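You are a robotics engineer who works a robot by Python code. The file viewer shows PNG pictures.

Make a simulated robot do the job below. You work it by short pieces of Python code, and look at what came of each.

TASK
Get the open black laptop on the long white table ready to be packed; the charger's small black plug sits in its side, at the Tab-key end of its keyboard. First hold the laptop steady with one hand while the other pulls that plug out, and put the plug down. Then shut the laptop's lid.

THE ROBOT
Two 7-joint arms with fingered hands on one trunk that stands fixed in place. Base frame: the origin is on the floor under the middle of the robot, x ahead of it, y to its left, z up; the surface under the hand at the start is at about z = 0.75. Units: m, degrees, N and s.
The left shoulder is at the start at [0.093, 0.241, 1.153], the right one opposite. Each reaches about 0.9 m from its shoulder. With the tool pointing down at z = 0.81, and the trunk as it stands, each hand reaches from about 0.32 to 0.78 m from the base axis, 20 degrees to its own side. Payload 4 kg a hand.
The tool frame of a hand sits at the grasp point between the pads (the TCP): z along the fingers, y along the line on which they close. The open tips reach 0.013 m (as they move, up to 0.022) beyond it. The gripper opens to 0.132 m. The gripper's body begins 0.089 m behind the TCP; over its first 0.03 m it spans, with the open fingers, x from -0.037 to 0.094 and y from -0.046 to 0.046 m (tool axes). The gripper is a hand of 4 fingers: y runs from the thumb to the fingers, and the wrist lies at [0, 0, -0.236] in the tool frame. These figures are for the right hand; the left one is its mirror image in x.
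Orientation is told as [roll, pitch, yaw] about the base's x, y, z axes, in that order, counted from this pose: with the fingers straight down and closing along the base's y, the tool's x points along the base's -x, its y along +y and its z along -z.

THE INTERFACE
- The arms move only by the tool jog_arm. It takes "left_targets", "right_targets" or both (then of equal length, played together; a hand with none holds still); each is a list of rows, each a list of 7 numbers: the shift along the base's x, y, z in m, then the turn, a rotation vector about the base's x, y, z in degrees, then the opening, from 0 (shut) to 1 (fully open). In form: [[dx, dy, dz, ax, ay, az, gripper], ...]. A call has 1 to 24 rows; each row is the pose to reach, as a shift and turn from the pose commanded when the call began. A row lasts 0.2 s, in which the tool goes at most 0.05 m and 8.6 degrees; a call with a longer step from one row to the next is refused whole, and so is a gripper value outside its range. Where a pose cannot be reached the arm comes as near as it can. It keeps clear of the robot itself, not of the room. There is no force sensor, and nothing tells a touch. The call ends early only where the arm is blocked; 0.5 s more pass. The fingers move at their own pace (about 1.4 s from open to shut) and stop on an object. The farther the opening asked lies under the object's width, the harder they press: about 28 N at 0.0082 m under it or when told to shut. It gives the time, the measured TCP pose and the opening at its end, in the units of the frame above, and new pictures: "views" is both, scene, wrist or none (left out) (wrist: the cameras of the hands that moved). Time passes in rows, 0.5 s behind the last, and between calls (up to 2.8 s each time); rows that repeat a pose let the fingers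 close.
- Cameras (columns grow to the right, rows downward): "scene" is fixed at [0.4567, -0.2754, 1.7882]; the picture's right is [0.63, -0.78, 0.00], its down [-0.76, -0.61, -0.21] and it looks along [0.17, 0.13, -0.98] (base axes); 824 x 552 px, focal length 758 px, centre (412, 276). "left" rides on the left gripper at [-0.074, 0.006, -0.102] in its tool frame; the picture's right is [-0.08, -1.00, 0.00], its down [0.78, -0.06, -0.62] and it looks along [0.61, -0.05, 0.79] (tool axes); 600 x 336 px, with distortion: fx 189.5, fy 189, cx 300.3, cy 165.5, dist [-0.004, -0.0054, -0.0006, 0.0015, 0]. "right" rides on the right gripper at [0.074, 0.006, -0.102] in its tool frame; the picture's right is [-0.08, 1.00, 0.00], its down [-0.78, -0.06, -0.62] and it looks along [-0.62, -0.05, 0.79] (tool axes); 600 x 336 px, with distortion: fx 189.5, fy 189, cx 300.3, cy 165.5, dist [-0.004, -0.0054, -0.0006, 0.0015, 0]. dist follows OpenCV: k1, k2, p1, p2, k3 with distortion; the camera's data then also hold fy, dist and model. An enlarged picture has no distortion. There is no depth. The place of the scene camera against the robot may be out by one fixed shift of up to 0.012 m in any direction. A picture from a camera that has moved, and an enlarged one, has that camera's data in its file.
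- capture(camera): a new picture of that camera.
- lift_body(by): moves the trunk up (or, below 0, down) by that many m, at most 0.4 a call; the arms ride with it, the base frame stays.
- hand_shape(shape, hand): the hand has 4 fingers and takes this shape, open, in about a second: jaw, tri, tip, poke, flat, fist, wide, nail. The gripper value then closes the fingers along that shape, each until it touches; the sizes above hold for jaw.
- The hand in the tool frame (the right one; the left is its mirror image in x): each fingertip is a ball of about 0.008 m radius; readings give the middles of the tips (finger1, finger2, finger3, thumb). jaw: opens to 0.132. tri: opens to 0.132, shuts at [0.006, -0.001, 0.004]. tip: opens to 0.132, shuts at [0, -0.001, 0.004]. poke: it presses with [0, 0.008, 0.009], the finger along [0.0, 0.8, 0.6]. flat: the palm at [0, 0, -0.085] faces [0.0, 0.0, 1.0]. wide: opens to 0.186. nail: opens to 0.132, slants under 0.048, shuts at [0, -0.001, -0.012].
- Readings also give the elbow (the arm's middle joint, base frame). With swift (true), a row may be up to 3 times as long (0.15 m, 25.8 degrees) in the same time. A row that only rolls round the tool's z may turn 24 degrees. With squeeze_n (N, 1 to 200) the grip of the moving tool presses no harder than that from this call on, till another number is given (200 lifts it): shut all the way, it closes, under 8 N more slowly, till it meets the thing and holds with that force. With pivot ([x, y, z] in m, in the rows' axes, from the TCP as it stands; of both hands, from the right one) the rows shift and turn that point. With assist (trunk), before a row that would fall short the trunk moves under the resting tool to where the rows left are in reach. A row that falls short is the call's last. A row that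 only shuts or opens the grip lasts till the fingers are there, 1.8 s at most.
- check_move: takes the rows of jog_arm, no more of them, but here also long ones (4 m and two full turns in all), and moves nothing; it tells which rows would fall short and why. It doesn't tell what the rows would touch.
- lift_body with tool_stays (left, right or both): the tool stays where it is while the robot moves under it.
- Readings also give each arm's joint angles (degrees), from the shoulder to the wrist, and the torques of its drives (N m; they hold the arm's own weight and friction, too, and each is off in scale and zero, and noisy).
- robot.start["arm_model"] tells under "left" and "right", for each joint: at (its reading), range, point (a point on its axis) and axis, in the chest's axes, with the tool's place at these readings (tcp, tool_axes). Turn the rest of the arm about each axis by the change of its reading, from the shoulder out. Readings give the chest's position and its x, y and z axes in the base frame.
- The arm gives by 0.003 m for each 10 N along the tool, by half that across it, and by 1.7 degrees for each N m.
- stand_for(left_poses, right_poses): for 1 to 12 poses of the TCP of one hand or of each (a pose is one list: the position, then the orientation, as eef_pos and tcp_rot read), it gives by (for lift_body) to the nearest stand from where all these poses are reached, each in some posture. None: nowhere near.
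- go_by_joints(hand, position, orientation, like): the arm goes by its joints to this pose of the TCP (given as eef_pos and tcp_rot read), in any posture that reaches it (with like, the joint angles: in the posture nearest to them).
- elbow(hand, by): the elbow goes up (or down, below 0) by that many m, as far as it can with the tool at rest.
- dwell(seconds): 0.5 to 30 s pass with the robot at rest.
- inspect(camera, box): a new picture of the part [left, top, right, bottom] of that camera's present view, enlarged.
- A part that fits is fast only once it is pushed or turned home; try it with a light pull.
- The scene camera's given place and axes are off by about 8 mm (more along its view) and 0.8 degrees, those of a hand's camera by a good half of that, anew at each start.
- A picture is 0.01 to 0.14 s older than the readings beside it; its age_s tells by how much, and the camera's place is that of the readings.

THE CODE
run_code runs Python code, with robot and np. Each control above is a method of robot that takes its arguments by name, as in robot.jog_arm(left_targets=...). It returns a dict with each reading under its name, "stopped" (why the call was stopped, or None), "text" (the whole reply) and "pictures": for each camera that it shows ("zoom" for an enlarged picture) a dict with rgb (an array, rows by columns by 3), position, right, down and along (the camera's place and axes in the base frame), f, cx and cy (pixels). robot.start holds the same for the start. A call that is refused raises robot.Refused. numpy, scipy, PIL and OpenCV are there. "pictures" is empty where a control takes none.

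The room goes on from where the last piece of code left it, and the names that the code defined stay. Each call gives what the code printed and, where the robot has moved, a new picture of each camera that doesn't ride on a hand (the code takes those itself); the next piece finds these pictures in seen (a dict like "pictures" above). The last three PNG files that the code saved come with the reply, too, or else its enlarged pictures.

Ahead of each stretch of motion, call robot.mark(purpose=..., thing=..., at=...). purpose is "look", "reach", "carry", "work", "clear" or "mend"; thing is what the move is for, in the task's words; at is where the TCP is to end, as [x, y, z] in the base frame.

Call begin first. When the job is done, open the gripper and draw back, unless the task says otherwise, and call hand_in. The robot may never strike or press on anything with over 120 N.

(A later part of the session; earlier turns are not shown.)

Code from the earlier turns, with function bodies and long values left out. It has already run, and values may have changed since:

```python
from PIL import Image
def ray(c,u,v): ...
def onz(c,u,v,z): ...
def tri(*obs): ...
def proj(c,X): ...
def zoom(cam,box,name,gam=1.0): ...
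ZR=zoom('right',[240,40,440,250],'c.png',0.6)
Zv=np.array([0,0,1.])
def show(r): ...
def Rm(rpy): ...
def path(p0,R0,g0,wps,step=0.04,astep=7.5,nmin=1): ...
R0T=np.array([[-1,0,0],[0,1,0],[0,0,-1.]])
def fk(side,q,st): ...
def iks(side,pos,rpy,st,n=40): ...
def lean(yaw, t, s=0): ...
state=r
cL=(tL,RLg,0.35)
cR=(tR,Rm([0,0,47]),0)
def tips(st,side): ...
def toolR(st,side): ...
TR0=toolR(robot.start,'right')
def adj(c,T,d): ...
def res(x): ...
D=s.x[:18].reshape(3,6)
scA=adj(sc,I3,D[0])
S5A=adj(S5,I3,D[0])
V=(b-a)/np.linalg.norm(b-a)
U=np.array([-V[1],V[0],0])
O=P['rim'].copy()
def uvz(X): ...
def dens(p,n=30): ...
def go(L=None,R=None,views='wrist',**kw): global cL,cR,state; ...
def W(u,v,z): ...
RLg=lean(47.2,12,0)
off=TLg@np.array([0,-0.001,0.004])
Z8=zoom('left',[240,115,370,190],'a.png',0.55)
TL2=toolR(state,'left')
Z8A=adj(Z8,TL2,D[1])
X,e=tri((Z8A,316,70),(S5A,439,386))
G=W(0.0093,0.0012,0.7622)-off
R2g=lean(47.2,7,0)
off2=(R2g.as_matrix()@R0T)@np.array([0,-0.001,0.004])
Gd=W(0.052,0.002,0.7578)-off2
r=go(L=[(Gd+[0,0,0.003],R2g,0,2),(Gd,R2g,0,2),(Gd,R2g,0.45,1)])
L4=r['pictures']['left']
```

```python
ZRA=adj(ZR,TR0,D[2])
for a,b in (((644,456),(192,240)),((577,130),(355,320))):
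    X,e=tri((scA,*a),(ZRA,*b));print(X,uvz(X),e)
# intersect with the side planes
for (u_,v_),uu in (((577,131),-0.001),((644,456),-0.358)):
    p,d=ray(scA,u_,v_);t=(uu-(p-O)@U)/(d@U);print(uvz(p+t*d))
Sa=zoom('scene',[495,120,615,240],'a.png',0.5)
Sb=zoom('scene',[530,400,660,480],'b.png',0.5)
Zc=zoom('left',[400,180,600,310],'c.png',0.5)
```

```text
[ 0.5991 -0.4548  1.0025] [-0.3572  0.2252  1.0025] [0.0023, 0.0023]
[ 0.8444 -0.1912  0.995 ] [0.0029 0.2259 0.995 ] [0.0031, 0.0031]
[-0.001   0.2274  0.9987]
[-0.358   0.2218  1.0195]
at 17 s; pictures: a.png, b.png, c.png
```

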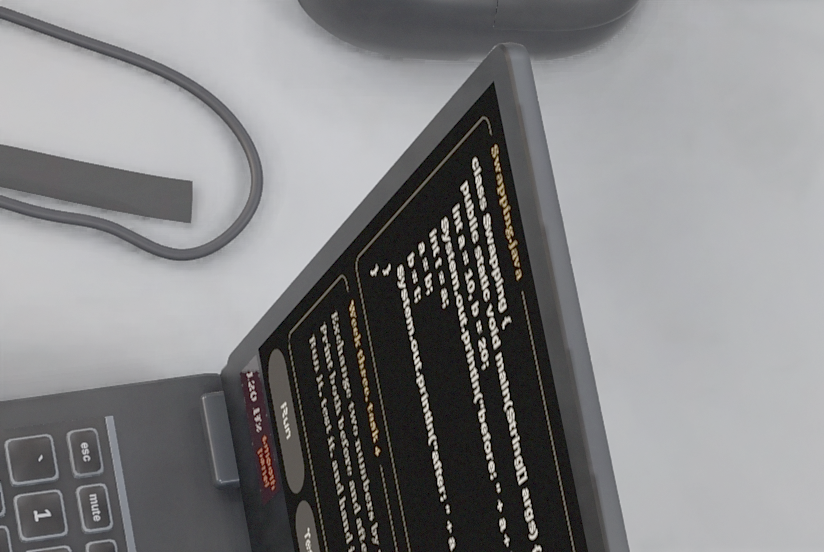

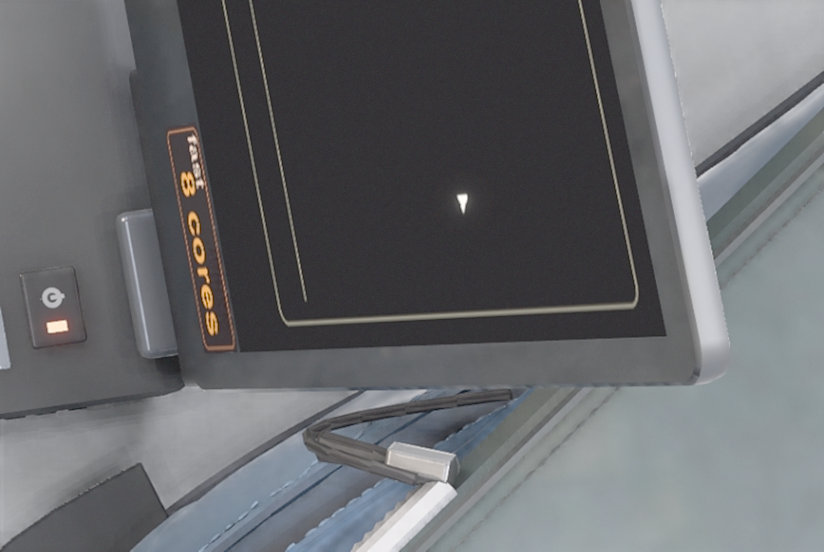

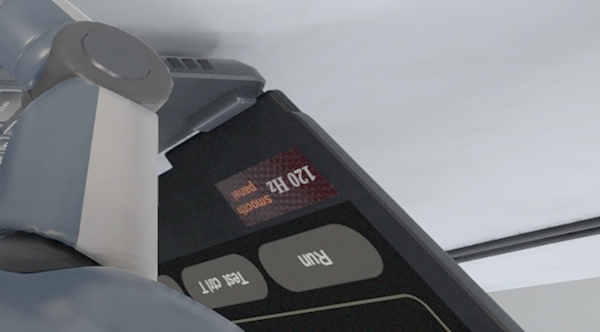

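```python
Hv,Hz=0.178,0.772
prof=[(0.006,0.004,0.009),(0.022,-0.008,0.009),(0.037,-0.04,0.009)]
def lidpose(th,gap=0.0,s=0.205,uu=-0.195):
    tilt=20*min(1,max(0,th)/101)
    R=lean(47.2,0,tilt);T=R.as_matrix()@R0T   # s>0 : fingers point to +V in lean(); flip below
    R=lean(47.2,0,-tilt) if (T[:,2]@V)>0 else R;T=R.as_matrix()@R0T
    t=np.radians(th);e=-np.cos(t)*V+np.sin(t)*Zv;n=np.sin(t)*V+np.cos(t)*Zv
    C=np.array([T@np.array([0,y,z]) for y,z,_ in prof]);d=C@n-np.array([p[2] for p in prof])
    w=np.exp(-(d-d.min())/0.006);w/=w.sum()
    return W(uu,Hv,Hz)+e*(s-(w@C)@e)+n*(0.004+gap-d.min()),R
for th in (101,90,75,60,45,30,15,5,0):print(th,uvz(lidpose(th)[0]))
p0,Rs=lidpose(101,0.014);print(uvz(p0))
Rw=[(W(-0.29,0.0,0.82),lean(47.2,0,0),0,1),(W(-0.27,0.04,0.93),lean(47.2,0,-4),0,3),(W(-0.24,0.12,1.02),lean(47.2,0,-10),0,3),(W(-0.215,0.20,1.05),lean(47.2,0,-15),0,2),(W(-0.20,0.265,1.04),Rs,0,2),(W(-0.195,0.282,1.005),Rs,0,1),(p0,Rs,0,2)]
Lw=[(Gd+[0,0,0.035],R2g,0.45,1),(Gd+[-0.02,0.03,0.10],lean(42,7),0.6,2),([0.60,0.16,0.93],[0,0,20],1,4)]
a=dict(left_targets=path(*cL,Lw),right_targets=path(*cR,Rw));a['left_targets']+=[a['left_targets'][-1]]*(len(a['right_targets'])-len(a['left_targets']))
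print(robot.check_move(**a)['text'])
arc=[(*lidpose(th),0,1) for th in np.linspace(101,0,10)]
print(robot.check_move(right_targets=path(*cR,Rw+arc))['text'])
print([np.linalg.norm(np.diff(np.vstack([np.zeros(7),a[k]])[:,:3],axis=0),axis=1).max() for k in a])
```

```text
101 [-0.195   0.2522  0.9266]
90 [-0.195   0.214   0.9407]
75 [-0.195   0.159   0.9514]
60 [-0.195   0.1055  0.9457]
45 [-0.195   0.0565  0.9215]
30 [-0.195   0.019   0.8858]
15 [-0.195  -0.0069  0.8404]
5 [-0.195  -0.0166  0.8065]
0 [-0.195  -0.0191  0.789 ]
[-0.195   0.2659  0.9239]
right hand would fall short: row 11, 12, 13 (row 11: joint 6 at its end (1 is at the shoulder); short by 0.028 m and 2.0 degrees; another posture of the arm reaches the last pose; with assist the robot looks for a place from which the rows are in reach)
left fingertips at the last pose, as now bent (base frame): [[0.587, 0.264, 0.943], [0.587, 0.196, 0.926], [0.544, 0.248, 0.943], [0.614, 0.122, 0.928]]
right fingertips at the last pose, as now bent (base frame): [[0.731, -0.387, 0.921], [0.735, -0.359, 0.921], [0.763, -0.354, 0.921], [0.743, -0.366, 0.92]]
right hand would fall short: row 11, 12, 13 (row 11: joint 6 at its end (1 is at the shoulder); short by 0.028 m and 2.0 degrees; another posture of the arm reaches the last pose; with assist the robot looks for a place from which the rows are in reach)
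right fingertips at the last pose, as now bent (base frame): [[0.522, -0.193, 0.79], [0.526, -0.166, 0.784], [0.554, -0.16, 0.79], [0.534, -0.173, 0.787]]
[np.float64(0.04384546609252471), np.float64(0.045059684533002534)]
at 17 s; pictures: scene
```

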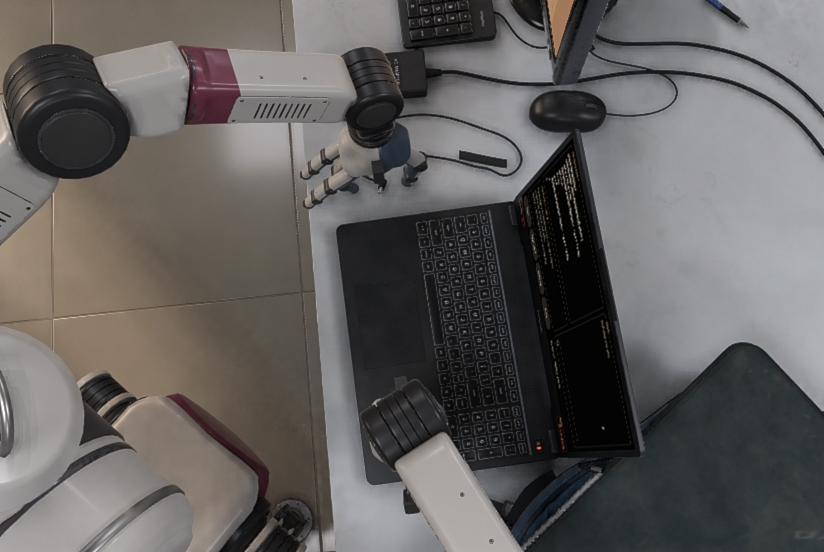

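```python
def lidpose(th,gap=0.0,s=0.213,uu=-0.205,T0=10):
    R=lean(47.2,0,-T0*min(1,max(0,th)/101));T=R.as_matrix()@R0T
    t=np.radians(th);e=-np.cos(t)*V+np.sin(t)*Zv;n=np.sin(t)*V+np.cos(t)*Zv
    C=np.array([T@np.array([0,y,z]) for y,z,_ in prof]);d=C@n-np.array([p[2] for p in prof])
    w=np.exp(-(d-d.min())/0.006);w/=w.sum()
    return W(uu,Hv,Hz)+e*(s-(w@C)@e)+n*(0.004+gap-d.min()),R
p0,Rs=lidpose(101,0.016);print(uvz(p0))
R47=lean(47.2,0,0)
Rw=[(W(-0.29,0.0,0.82),R47,0,1),(W(-0.27,0.04,0.93),R47,0,3),(W(-0.245,0.12,1.015),R47,0,3),(W(-0.225,0.20,1.045),R47,0,2),(W(-0.21,0.265,1.035),R47,0,2),(W(-0.205,0.287,1.0),lean(47.2,0,-4),0,1),(p0,Rs,0,2)]
a=dict(left_targets=path(*cL,Lw),right_targets=path(*cR,Rw));a['left_targets']+=[a['left_targets'][-1]]*(len(a['right_targets'])-len(a['left_targets']))
print(robot.check_move(**a)['text'])
arc=[(*lidpose(th),0,1) for th in np.linspace(101,0,10)]
print(robot.check_move(right_targets=path(*cR,Rw+arc))['text'])
for th in (101,90,75,60,45,30,15,5,0):print(th,uvz(lidpose(th)[0]))
```

```text
[-0.205   0.2771  0.9321]
every row is in reach
left fingertips at the last pose, as now bent (base frame): [[0.587, 0.264, 0.943], [0.587, 0.196, 0.926], [0.544, 0.248, 0.943], [0.614, 0.122, 0.928]]
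right fingertips at the last pose, as now bent (base frame): [[0.733, -0.402, 0.931], [0.736, -0.374, 0.928], [0.764, -0.368, 0.931], [0.745, -0.382, 0.929]]
every row is in reach
right fingertips at the last pose, as now bent (base frame): [[0.51, -0.195, 0.79], [0.514, -0.168, 0.784], [0.541, -0.162, 0.79], [0.522, -0.175, 0.787]]
101 [-0.205   0.2614  0.9351]
90 [-0.205   0.2214  0.9459]
75 [-0.205   0.1623  0.954 ]
60 [-0.205   0.1051  0.9505]
45 [-0.205   0.0529  0.9271]
30 [-0.205   0.0127  0.8897]
15 [-0.205  -0.0145  0.8425]
5 [-0.205  -0.0246  0.8072]
0 [-0.205  -0.0271  0.789 ]
at 17 s; pictures: scene
```

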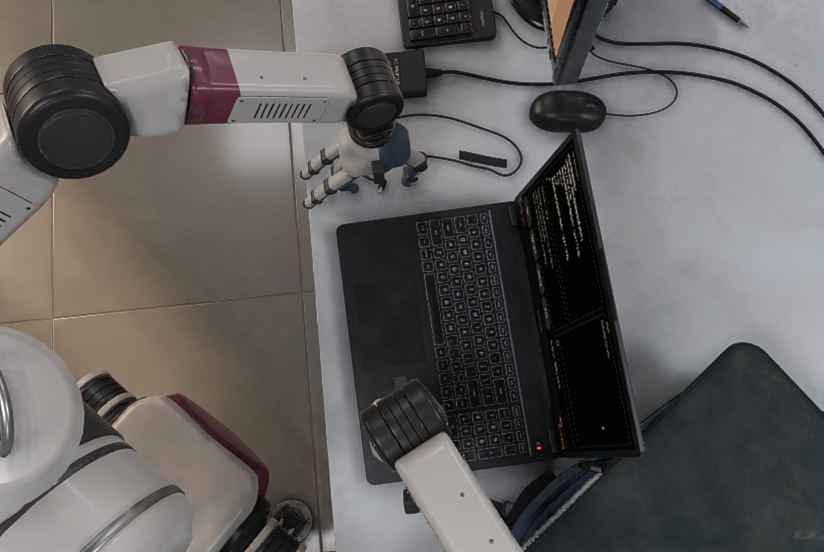

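```python
robot.mark(purpose='reach',thing="laptop's lid (left hand draws clear of the plug)",at=list(p0))
r=go(L=Lw,R=Rw)
Image.fromarray(r['pictures']['left']['rgb']).resize((1200,672)).save('l.png');Image.fromarray(r['pictures']['right']['rgb']).resize((1200,672)).save('r.png')
```

```text
t 20.6
stopped None
left_eef_pos [0.6003, 0.1585, 0.9303]
left_tcp_rot [-0.2, 0.1, 19.7]
left_gripper_width 0.1319
left_fingertips [[-0.0234, 0.1022, -0.0121], [-0.0001, 0.0734, 0.0052], [0.0226, 0.1019, -0.0115], [0.0005, -0.0757, 0.0039]]
left_joint angles [169.4, 25.9, 43.1, 103.6, -47.1, -67.2, 159.0]
left_joint torques [14.55, -2.19, 4.51, -5.0, 0.01, 0.1, 0.03]
left_elbow [0.3847, 0.374, 1.2685]
right_eef_pos [0.7408, -0.3776, 0.9318]
right_tcp_rot [9.7, -0.1, 47.1]
right_gripper_width 0.0001
right_fingertips [[0.023, -0.0099, -0.0028], [-0.0001, 0.0111, 0.0074], [-0.0229, -0.0096, -0.0018], [0.0, 0.0009, -0.0006]]
right_joint angles [136.5, 35.7, 73.7, 44.6, -68.1, -102.7, -128.3]
right_joint torques [18.77, -3.54, 3.27, -2.47, 0.03, -0.02, -0.11]
right_elbow [0.4558, -0.4165, 1.123]
chest position [0.1536, -0.0002, 1.0448]
at 21 s; pictures: scene, l.png, r.png
```

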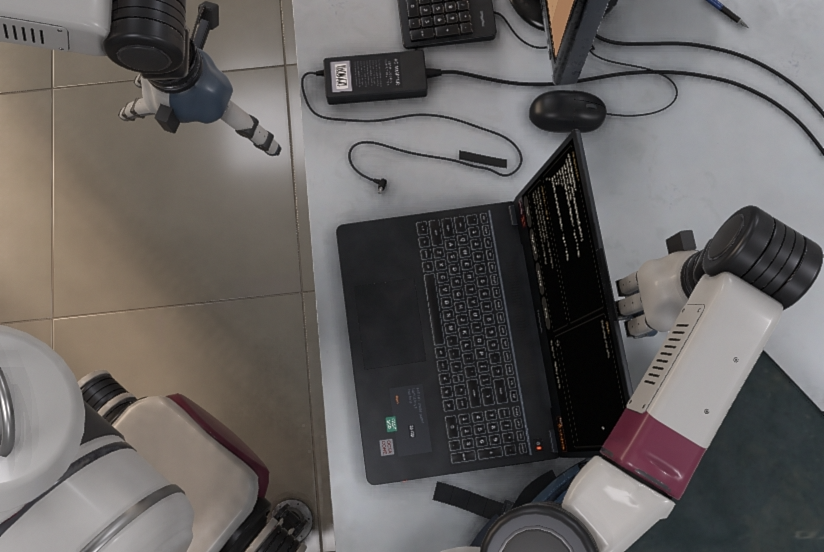

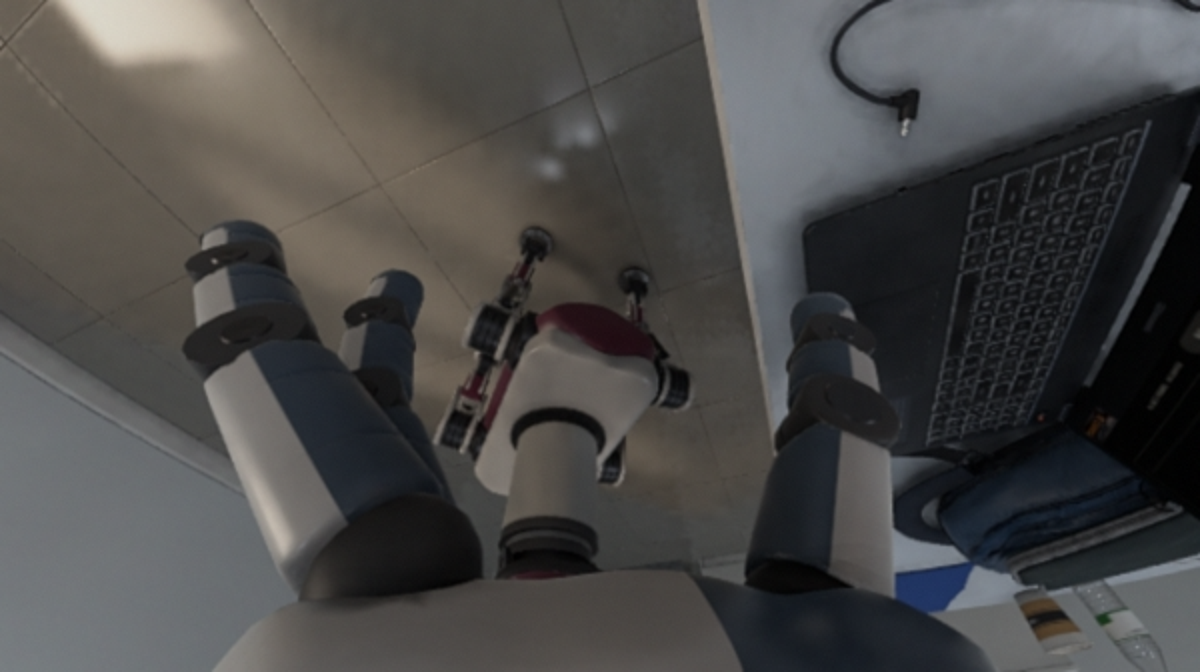

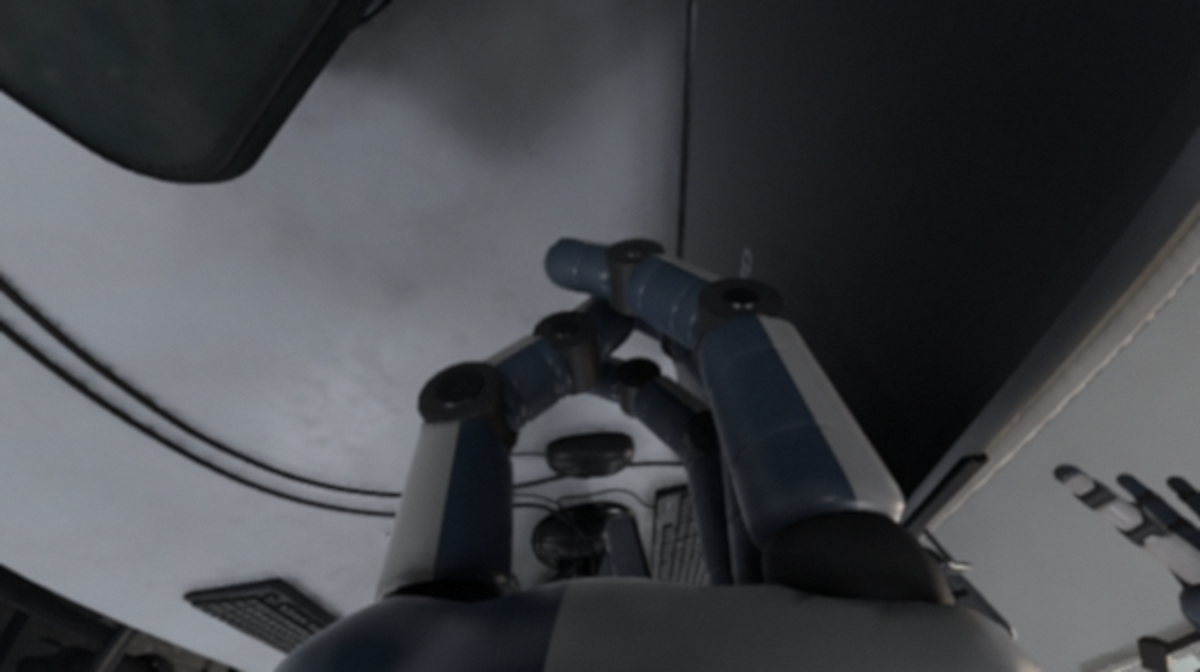

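```python
prof[0]=(0.010,0.007,0.0085)
ths=[101,96,90,83,76,69,62,55,48,41,34]
robot.mark(purpose='work',thing="laptop's lid",at=list(lidpose(34)[0]))
r=go(R=[(*lidpose(th),0,1) for th in ths])
Image.fromarray(r['pictures']['right']['rgb']).resize((1200,672)).save('r.png')
Zl=zoom('left',[380,40,600,280],'l.png',0.6)
```

```text
t 23.2
stopped None
left_eef_pos [0.6005, 0.1584, 0.9299]
left_tcp_rot [-0.1, 0.1, 19.7]
left_gripper_width 0.1319
left_fingertips [[-0.0234, 0.1022, -0.0121], [-0.0001, 0.0734, 0.0052], [0.0226, 0.1019, -0.0115], [0.0005, -0.0757, 0.0039]]
left_joint angles [169.2, 25.9, 43.0, 103.5, -47.1, -67.1, 158.9]
left_joint torques [15.2, -1.49, 5.1, -4.31, 0.18, 0.09, 0.03]
left_elbow [0.3893, 0.3708, 1.2683]
right_eef_pos [0.5553, -0.205, 0.9043]
right_tcp_rot [3.4, 0.0, 46.9]
right_gripper_width 0.0001
right_fingertips [[0.023, -0.0099, -0.0028], [-0.0001, 0.0111, 0.0074], [-0.0229, -0.0096, -0.0018], [0.0, 0.002, -0.0025]]
right_joint angles [145.3, 49.5, 74.8, 114.7, -68.7, -87.1, -74.5]
right_joint torques [13.99, -3.79, 4.96, -2.77, -0.09, -0.02, -0.05]
right_elbow [0.3949, -0.4826, 1.1388]
chest position [0.1546, -0.0002, 1.0457]
at 23 s; pictures: scene, r.png, l.png
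```

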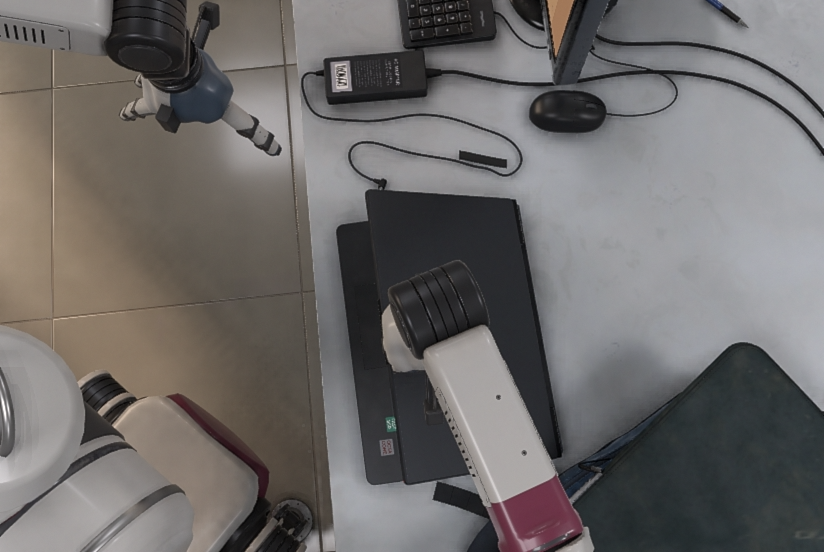

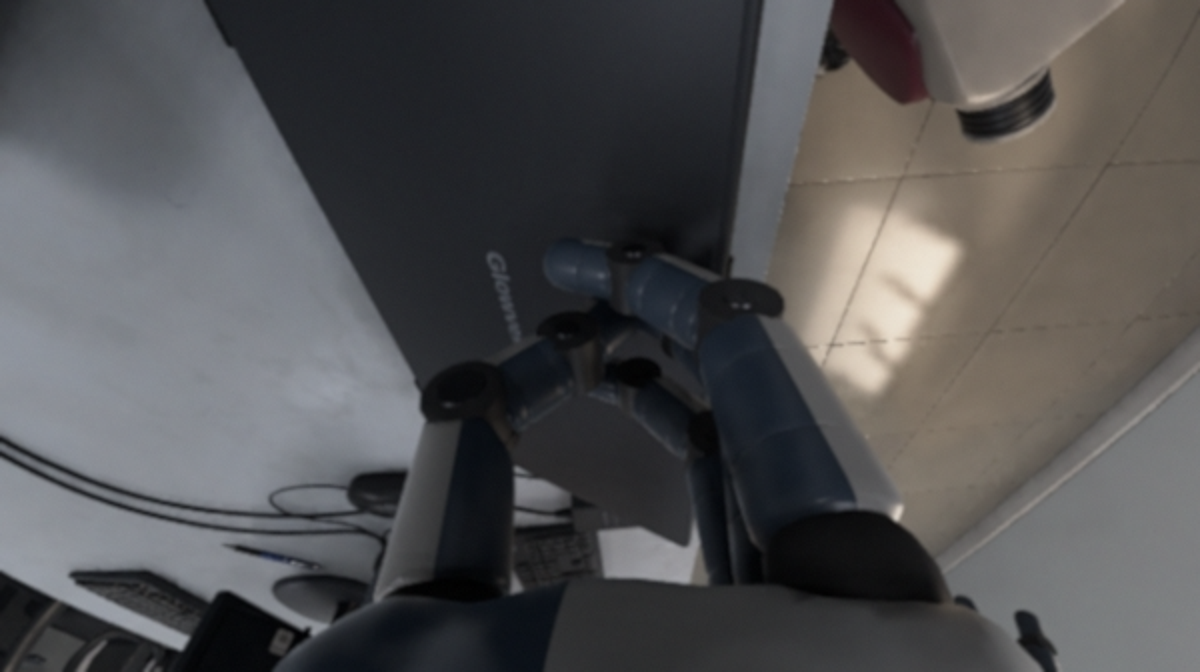

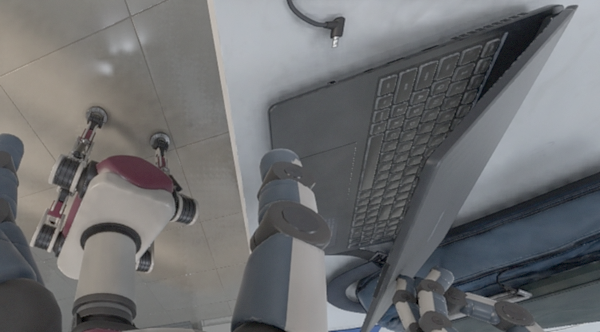

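```python
pe,Re=lidpose(0);print(pe);pe[2]=0.789
robot.mark(purpose='work',thing="laptop's lid",at=list(pe))
r=go(R=[(*lidpose(th),0,1) for th in (28,22,16,11,7,4,2,0.5)]+[(pe,Re,0,1)])
Zl=zoom('left',[385,60,565,200],'l.png',0.5)
Zl2=zoom('left',[390,85,470,135],'m.png',0.5)
```

```text
[ 0.5199 -0.1738  0.7915]
t 25.5
stopped None
left_eef_pos [0.6008, 0.159, 0.9289]
left_tcp_rot [-0.1, 0.2, 19.7]
left_gripper_width 0.1319
left_fingertips [[-0.0234, 0.1022, -0.0121], [-0.0001, 0.0734, 0.0052], [0.0226, 0.1019, -0.0115], [0.0005, -0.0757, 0.0039]]
left_joint angles [169.7, 26.0, 43.1, 103.7, -47.1, -67.3, 159.0]
left_joint torques [15.24, -2.22, 4.96, -4.52, 0.12, -0.01, 0.06]
left_elbow [0.3871, 0.3766, 1.27]
right_eef_pos [0.5197, -0.1732, 0.7966]
right_tcp_rot [0.1, 0.1, 46.9]
right_gripper_width 0.0001
right_fingertips [[0.023, -0.0099, -0.0028], [-0.0001, 0.0111, 0.0074], [-0.0229, -0.0096, -0.0018], [0.0, 0.002, -0.0025]]
right_joint angles [137.3, 45.6, 67.8, 125.9, -84.2, -75.5, -60.0]
right_joint torques [7.9, -2.37, 0.81, -1.22, -0.31, 0.51, -0.12]
right_elbow [0.4243, -0.4691, 1.1088]
chest position [0.1536, 0.0014, 1.0453]
at 25 s; pictures: scene, l.png, m.png
```

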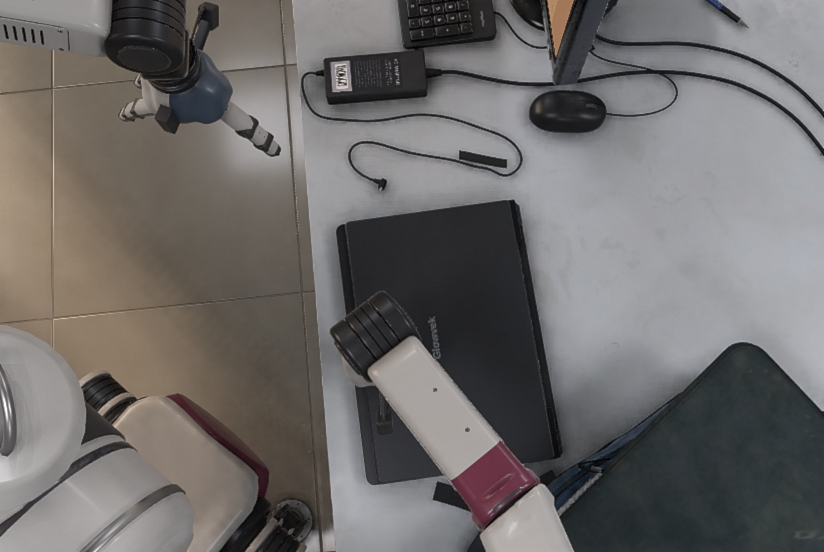

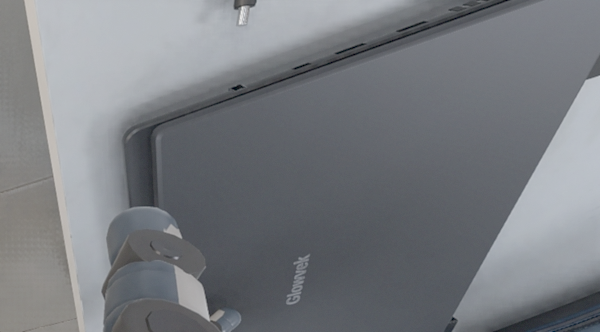

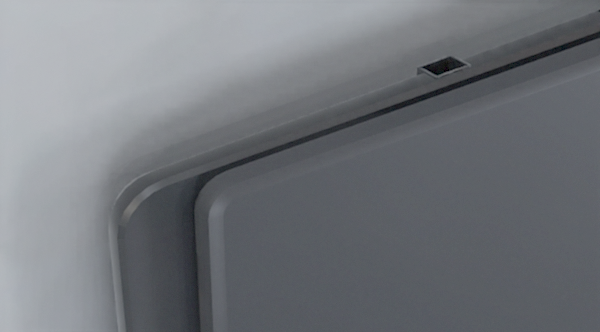

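```python
pf=np.array([0.43,-0.36,0.97])
robot.mark(purpose='clear',thing="laptop's lid",at=list(pf))
r=go(R=[(pe+[0,0,0.035],Re,0,1),(pe+[-0.015,-0.03,0.10],lean(42,0),0.4,2),(pf,[0,0,25],1,5)],squeeze_n=200)
Zl2=zoom('left',[390,85,470,135],'m.png',0.5)
Zl=zoom('left',[440,30,600,130],'l.png',0.5)
Image.fromarray(r['pictures']['right']['rgb']).resize((1200,672)).save('r.png')
```

```text
t 27.9
stopped None
left_eef_pos [0.6025, 0.1579, 0.9284]
left_tcp_rot [-0.1, 0.2, 19.7]
left_gripper_width 0.1319
left_fingertips [[-0.0234, 0.1022, -0.0121], [-0.0001, 0.0734, 0.0052], [0.0226, 0.1019, -0.0115], [0.0005, -0.0757, 0.0039]]
left_joint angles [170.8, 26.4, 43.7, 104.0, -47.2, -68.0, 159.4]
left_joint torques [15.69, -1.61, 5.14, -4.41, 0.15, -0.05, -0.03]
left_elbow [0.3888, 0.3742, 1.2659]
right_eef_pos [0.4314, -0.3607, 0.9685]
right_tcp_rot [0.2, 0.2, 25.1]
right_gripper_width 0.1317
right_fingertips [[0.0232, 0.0731, 0.005], [0.0001, 0.0746, 0.0054], [-0.0227, 0.0735, 0.0052], [-0.0002, -0.0754, 0.0038]]
right_joint angles [161.2, 82.2, 81.7, 130.5, -62.8, -111.0, -62.0]
right_joint torques [6.93, -8.78, 4.08, -3.08, 0.05, 0.11, -0.04]
right_elbow [0.2349, -0.5757, 1.0776]
chest position [0.1573, 0.0007, 1.0417]
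at 28 s; pictures: scene, m.png, l.png, r.png
```

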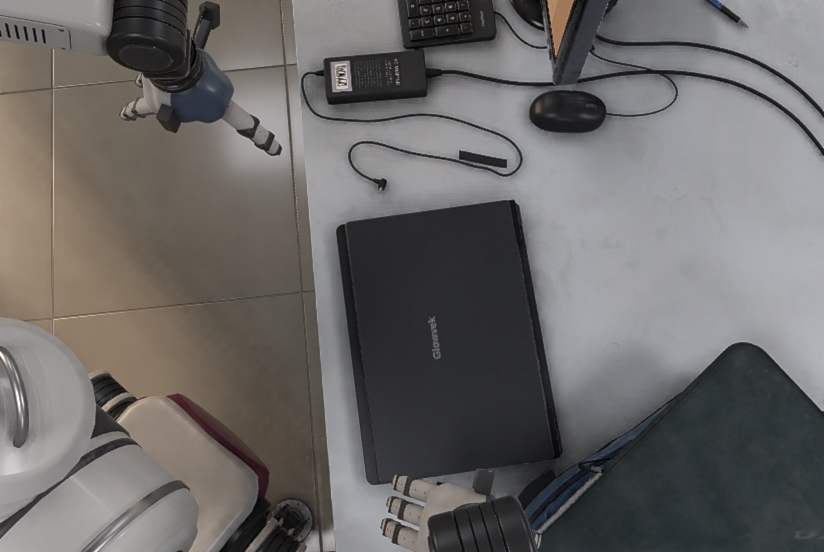

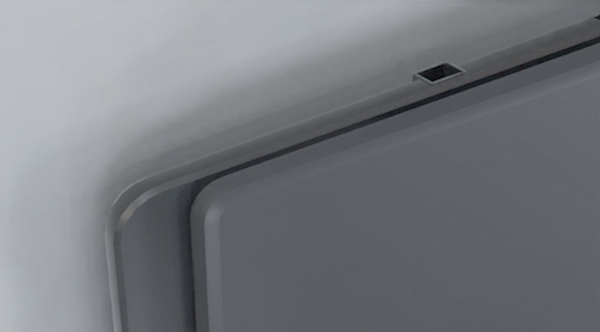

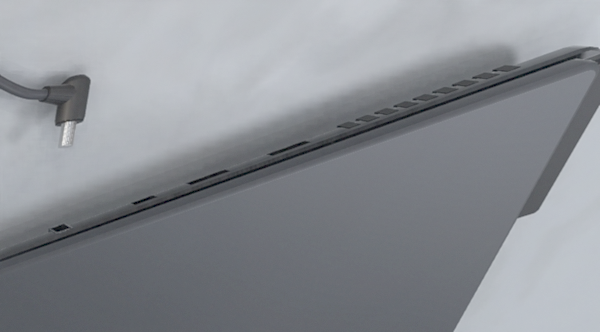

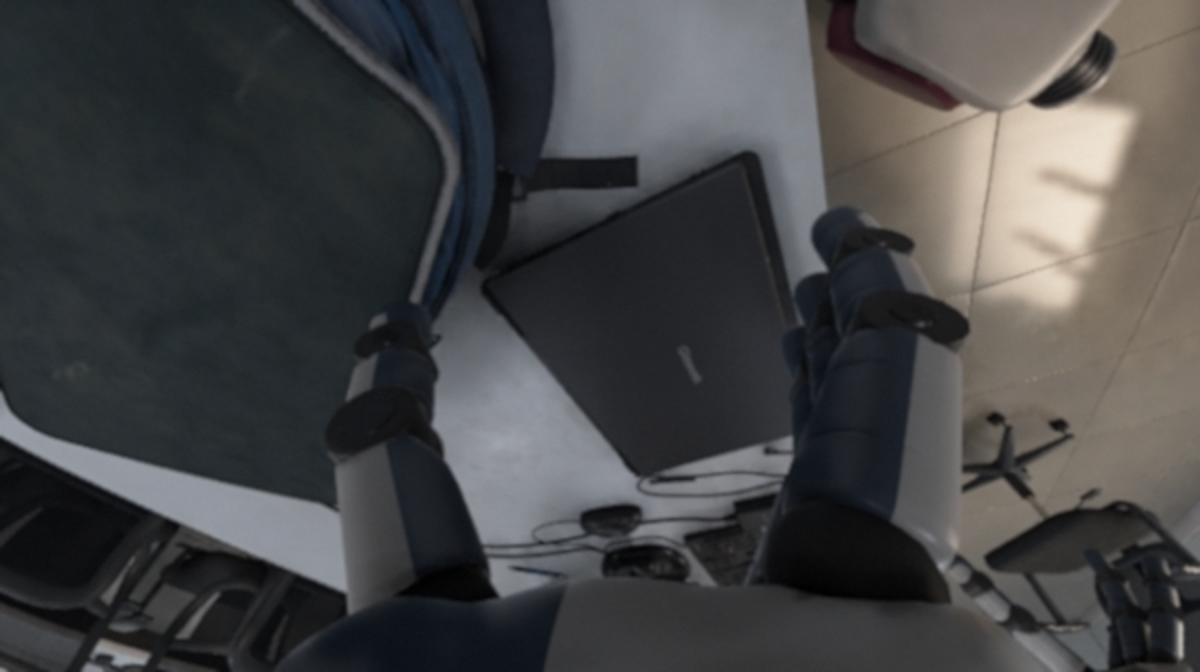

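Request:
hand_in()

```text
Handed in.
```

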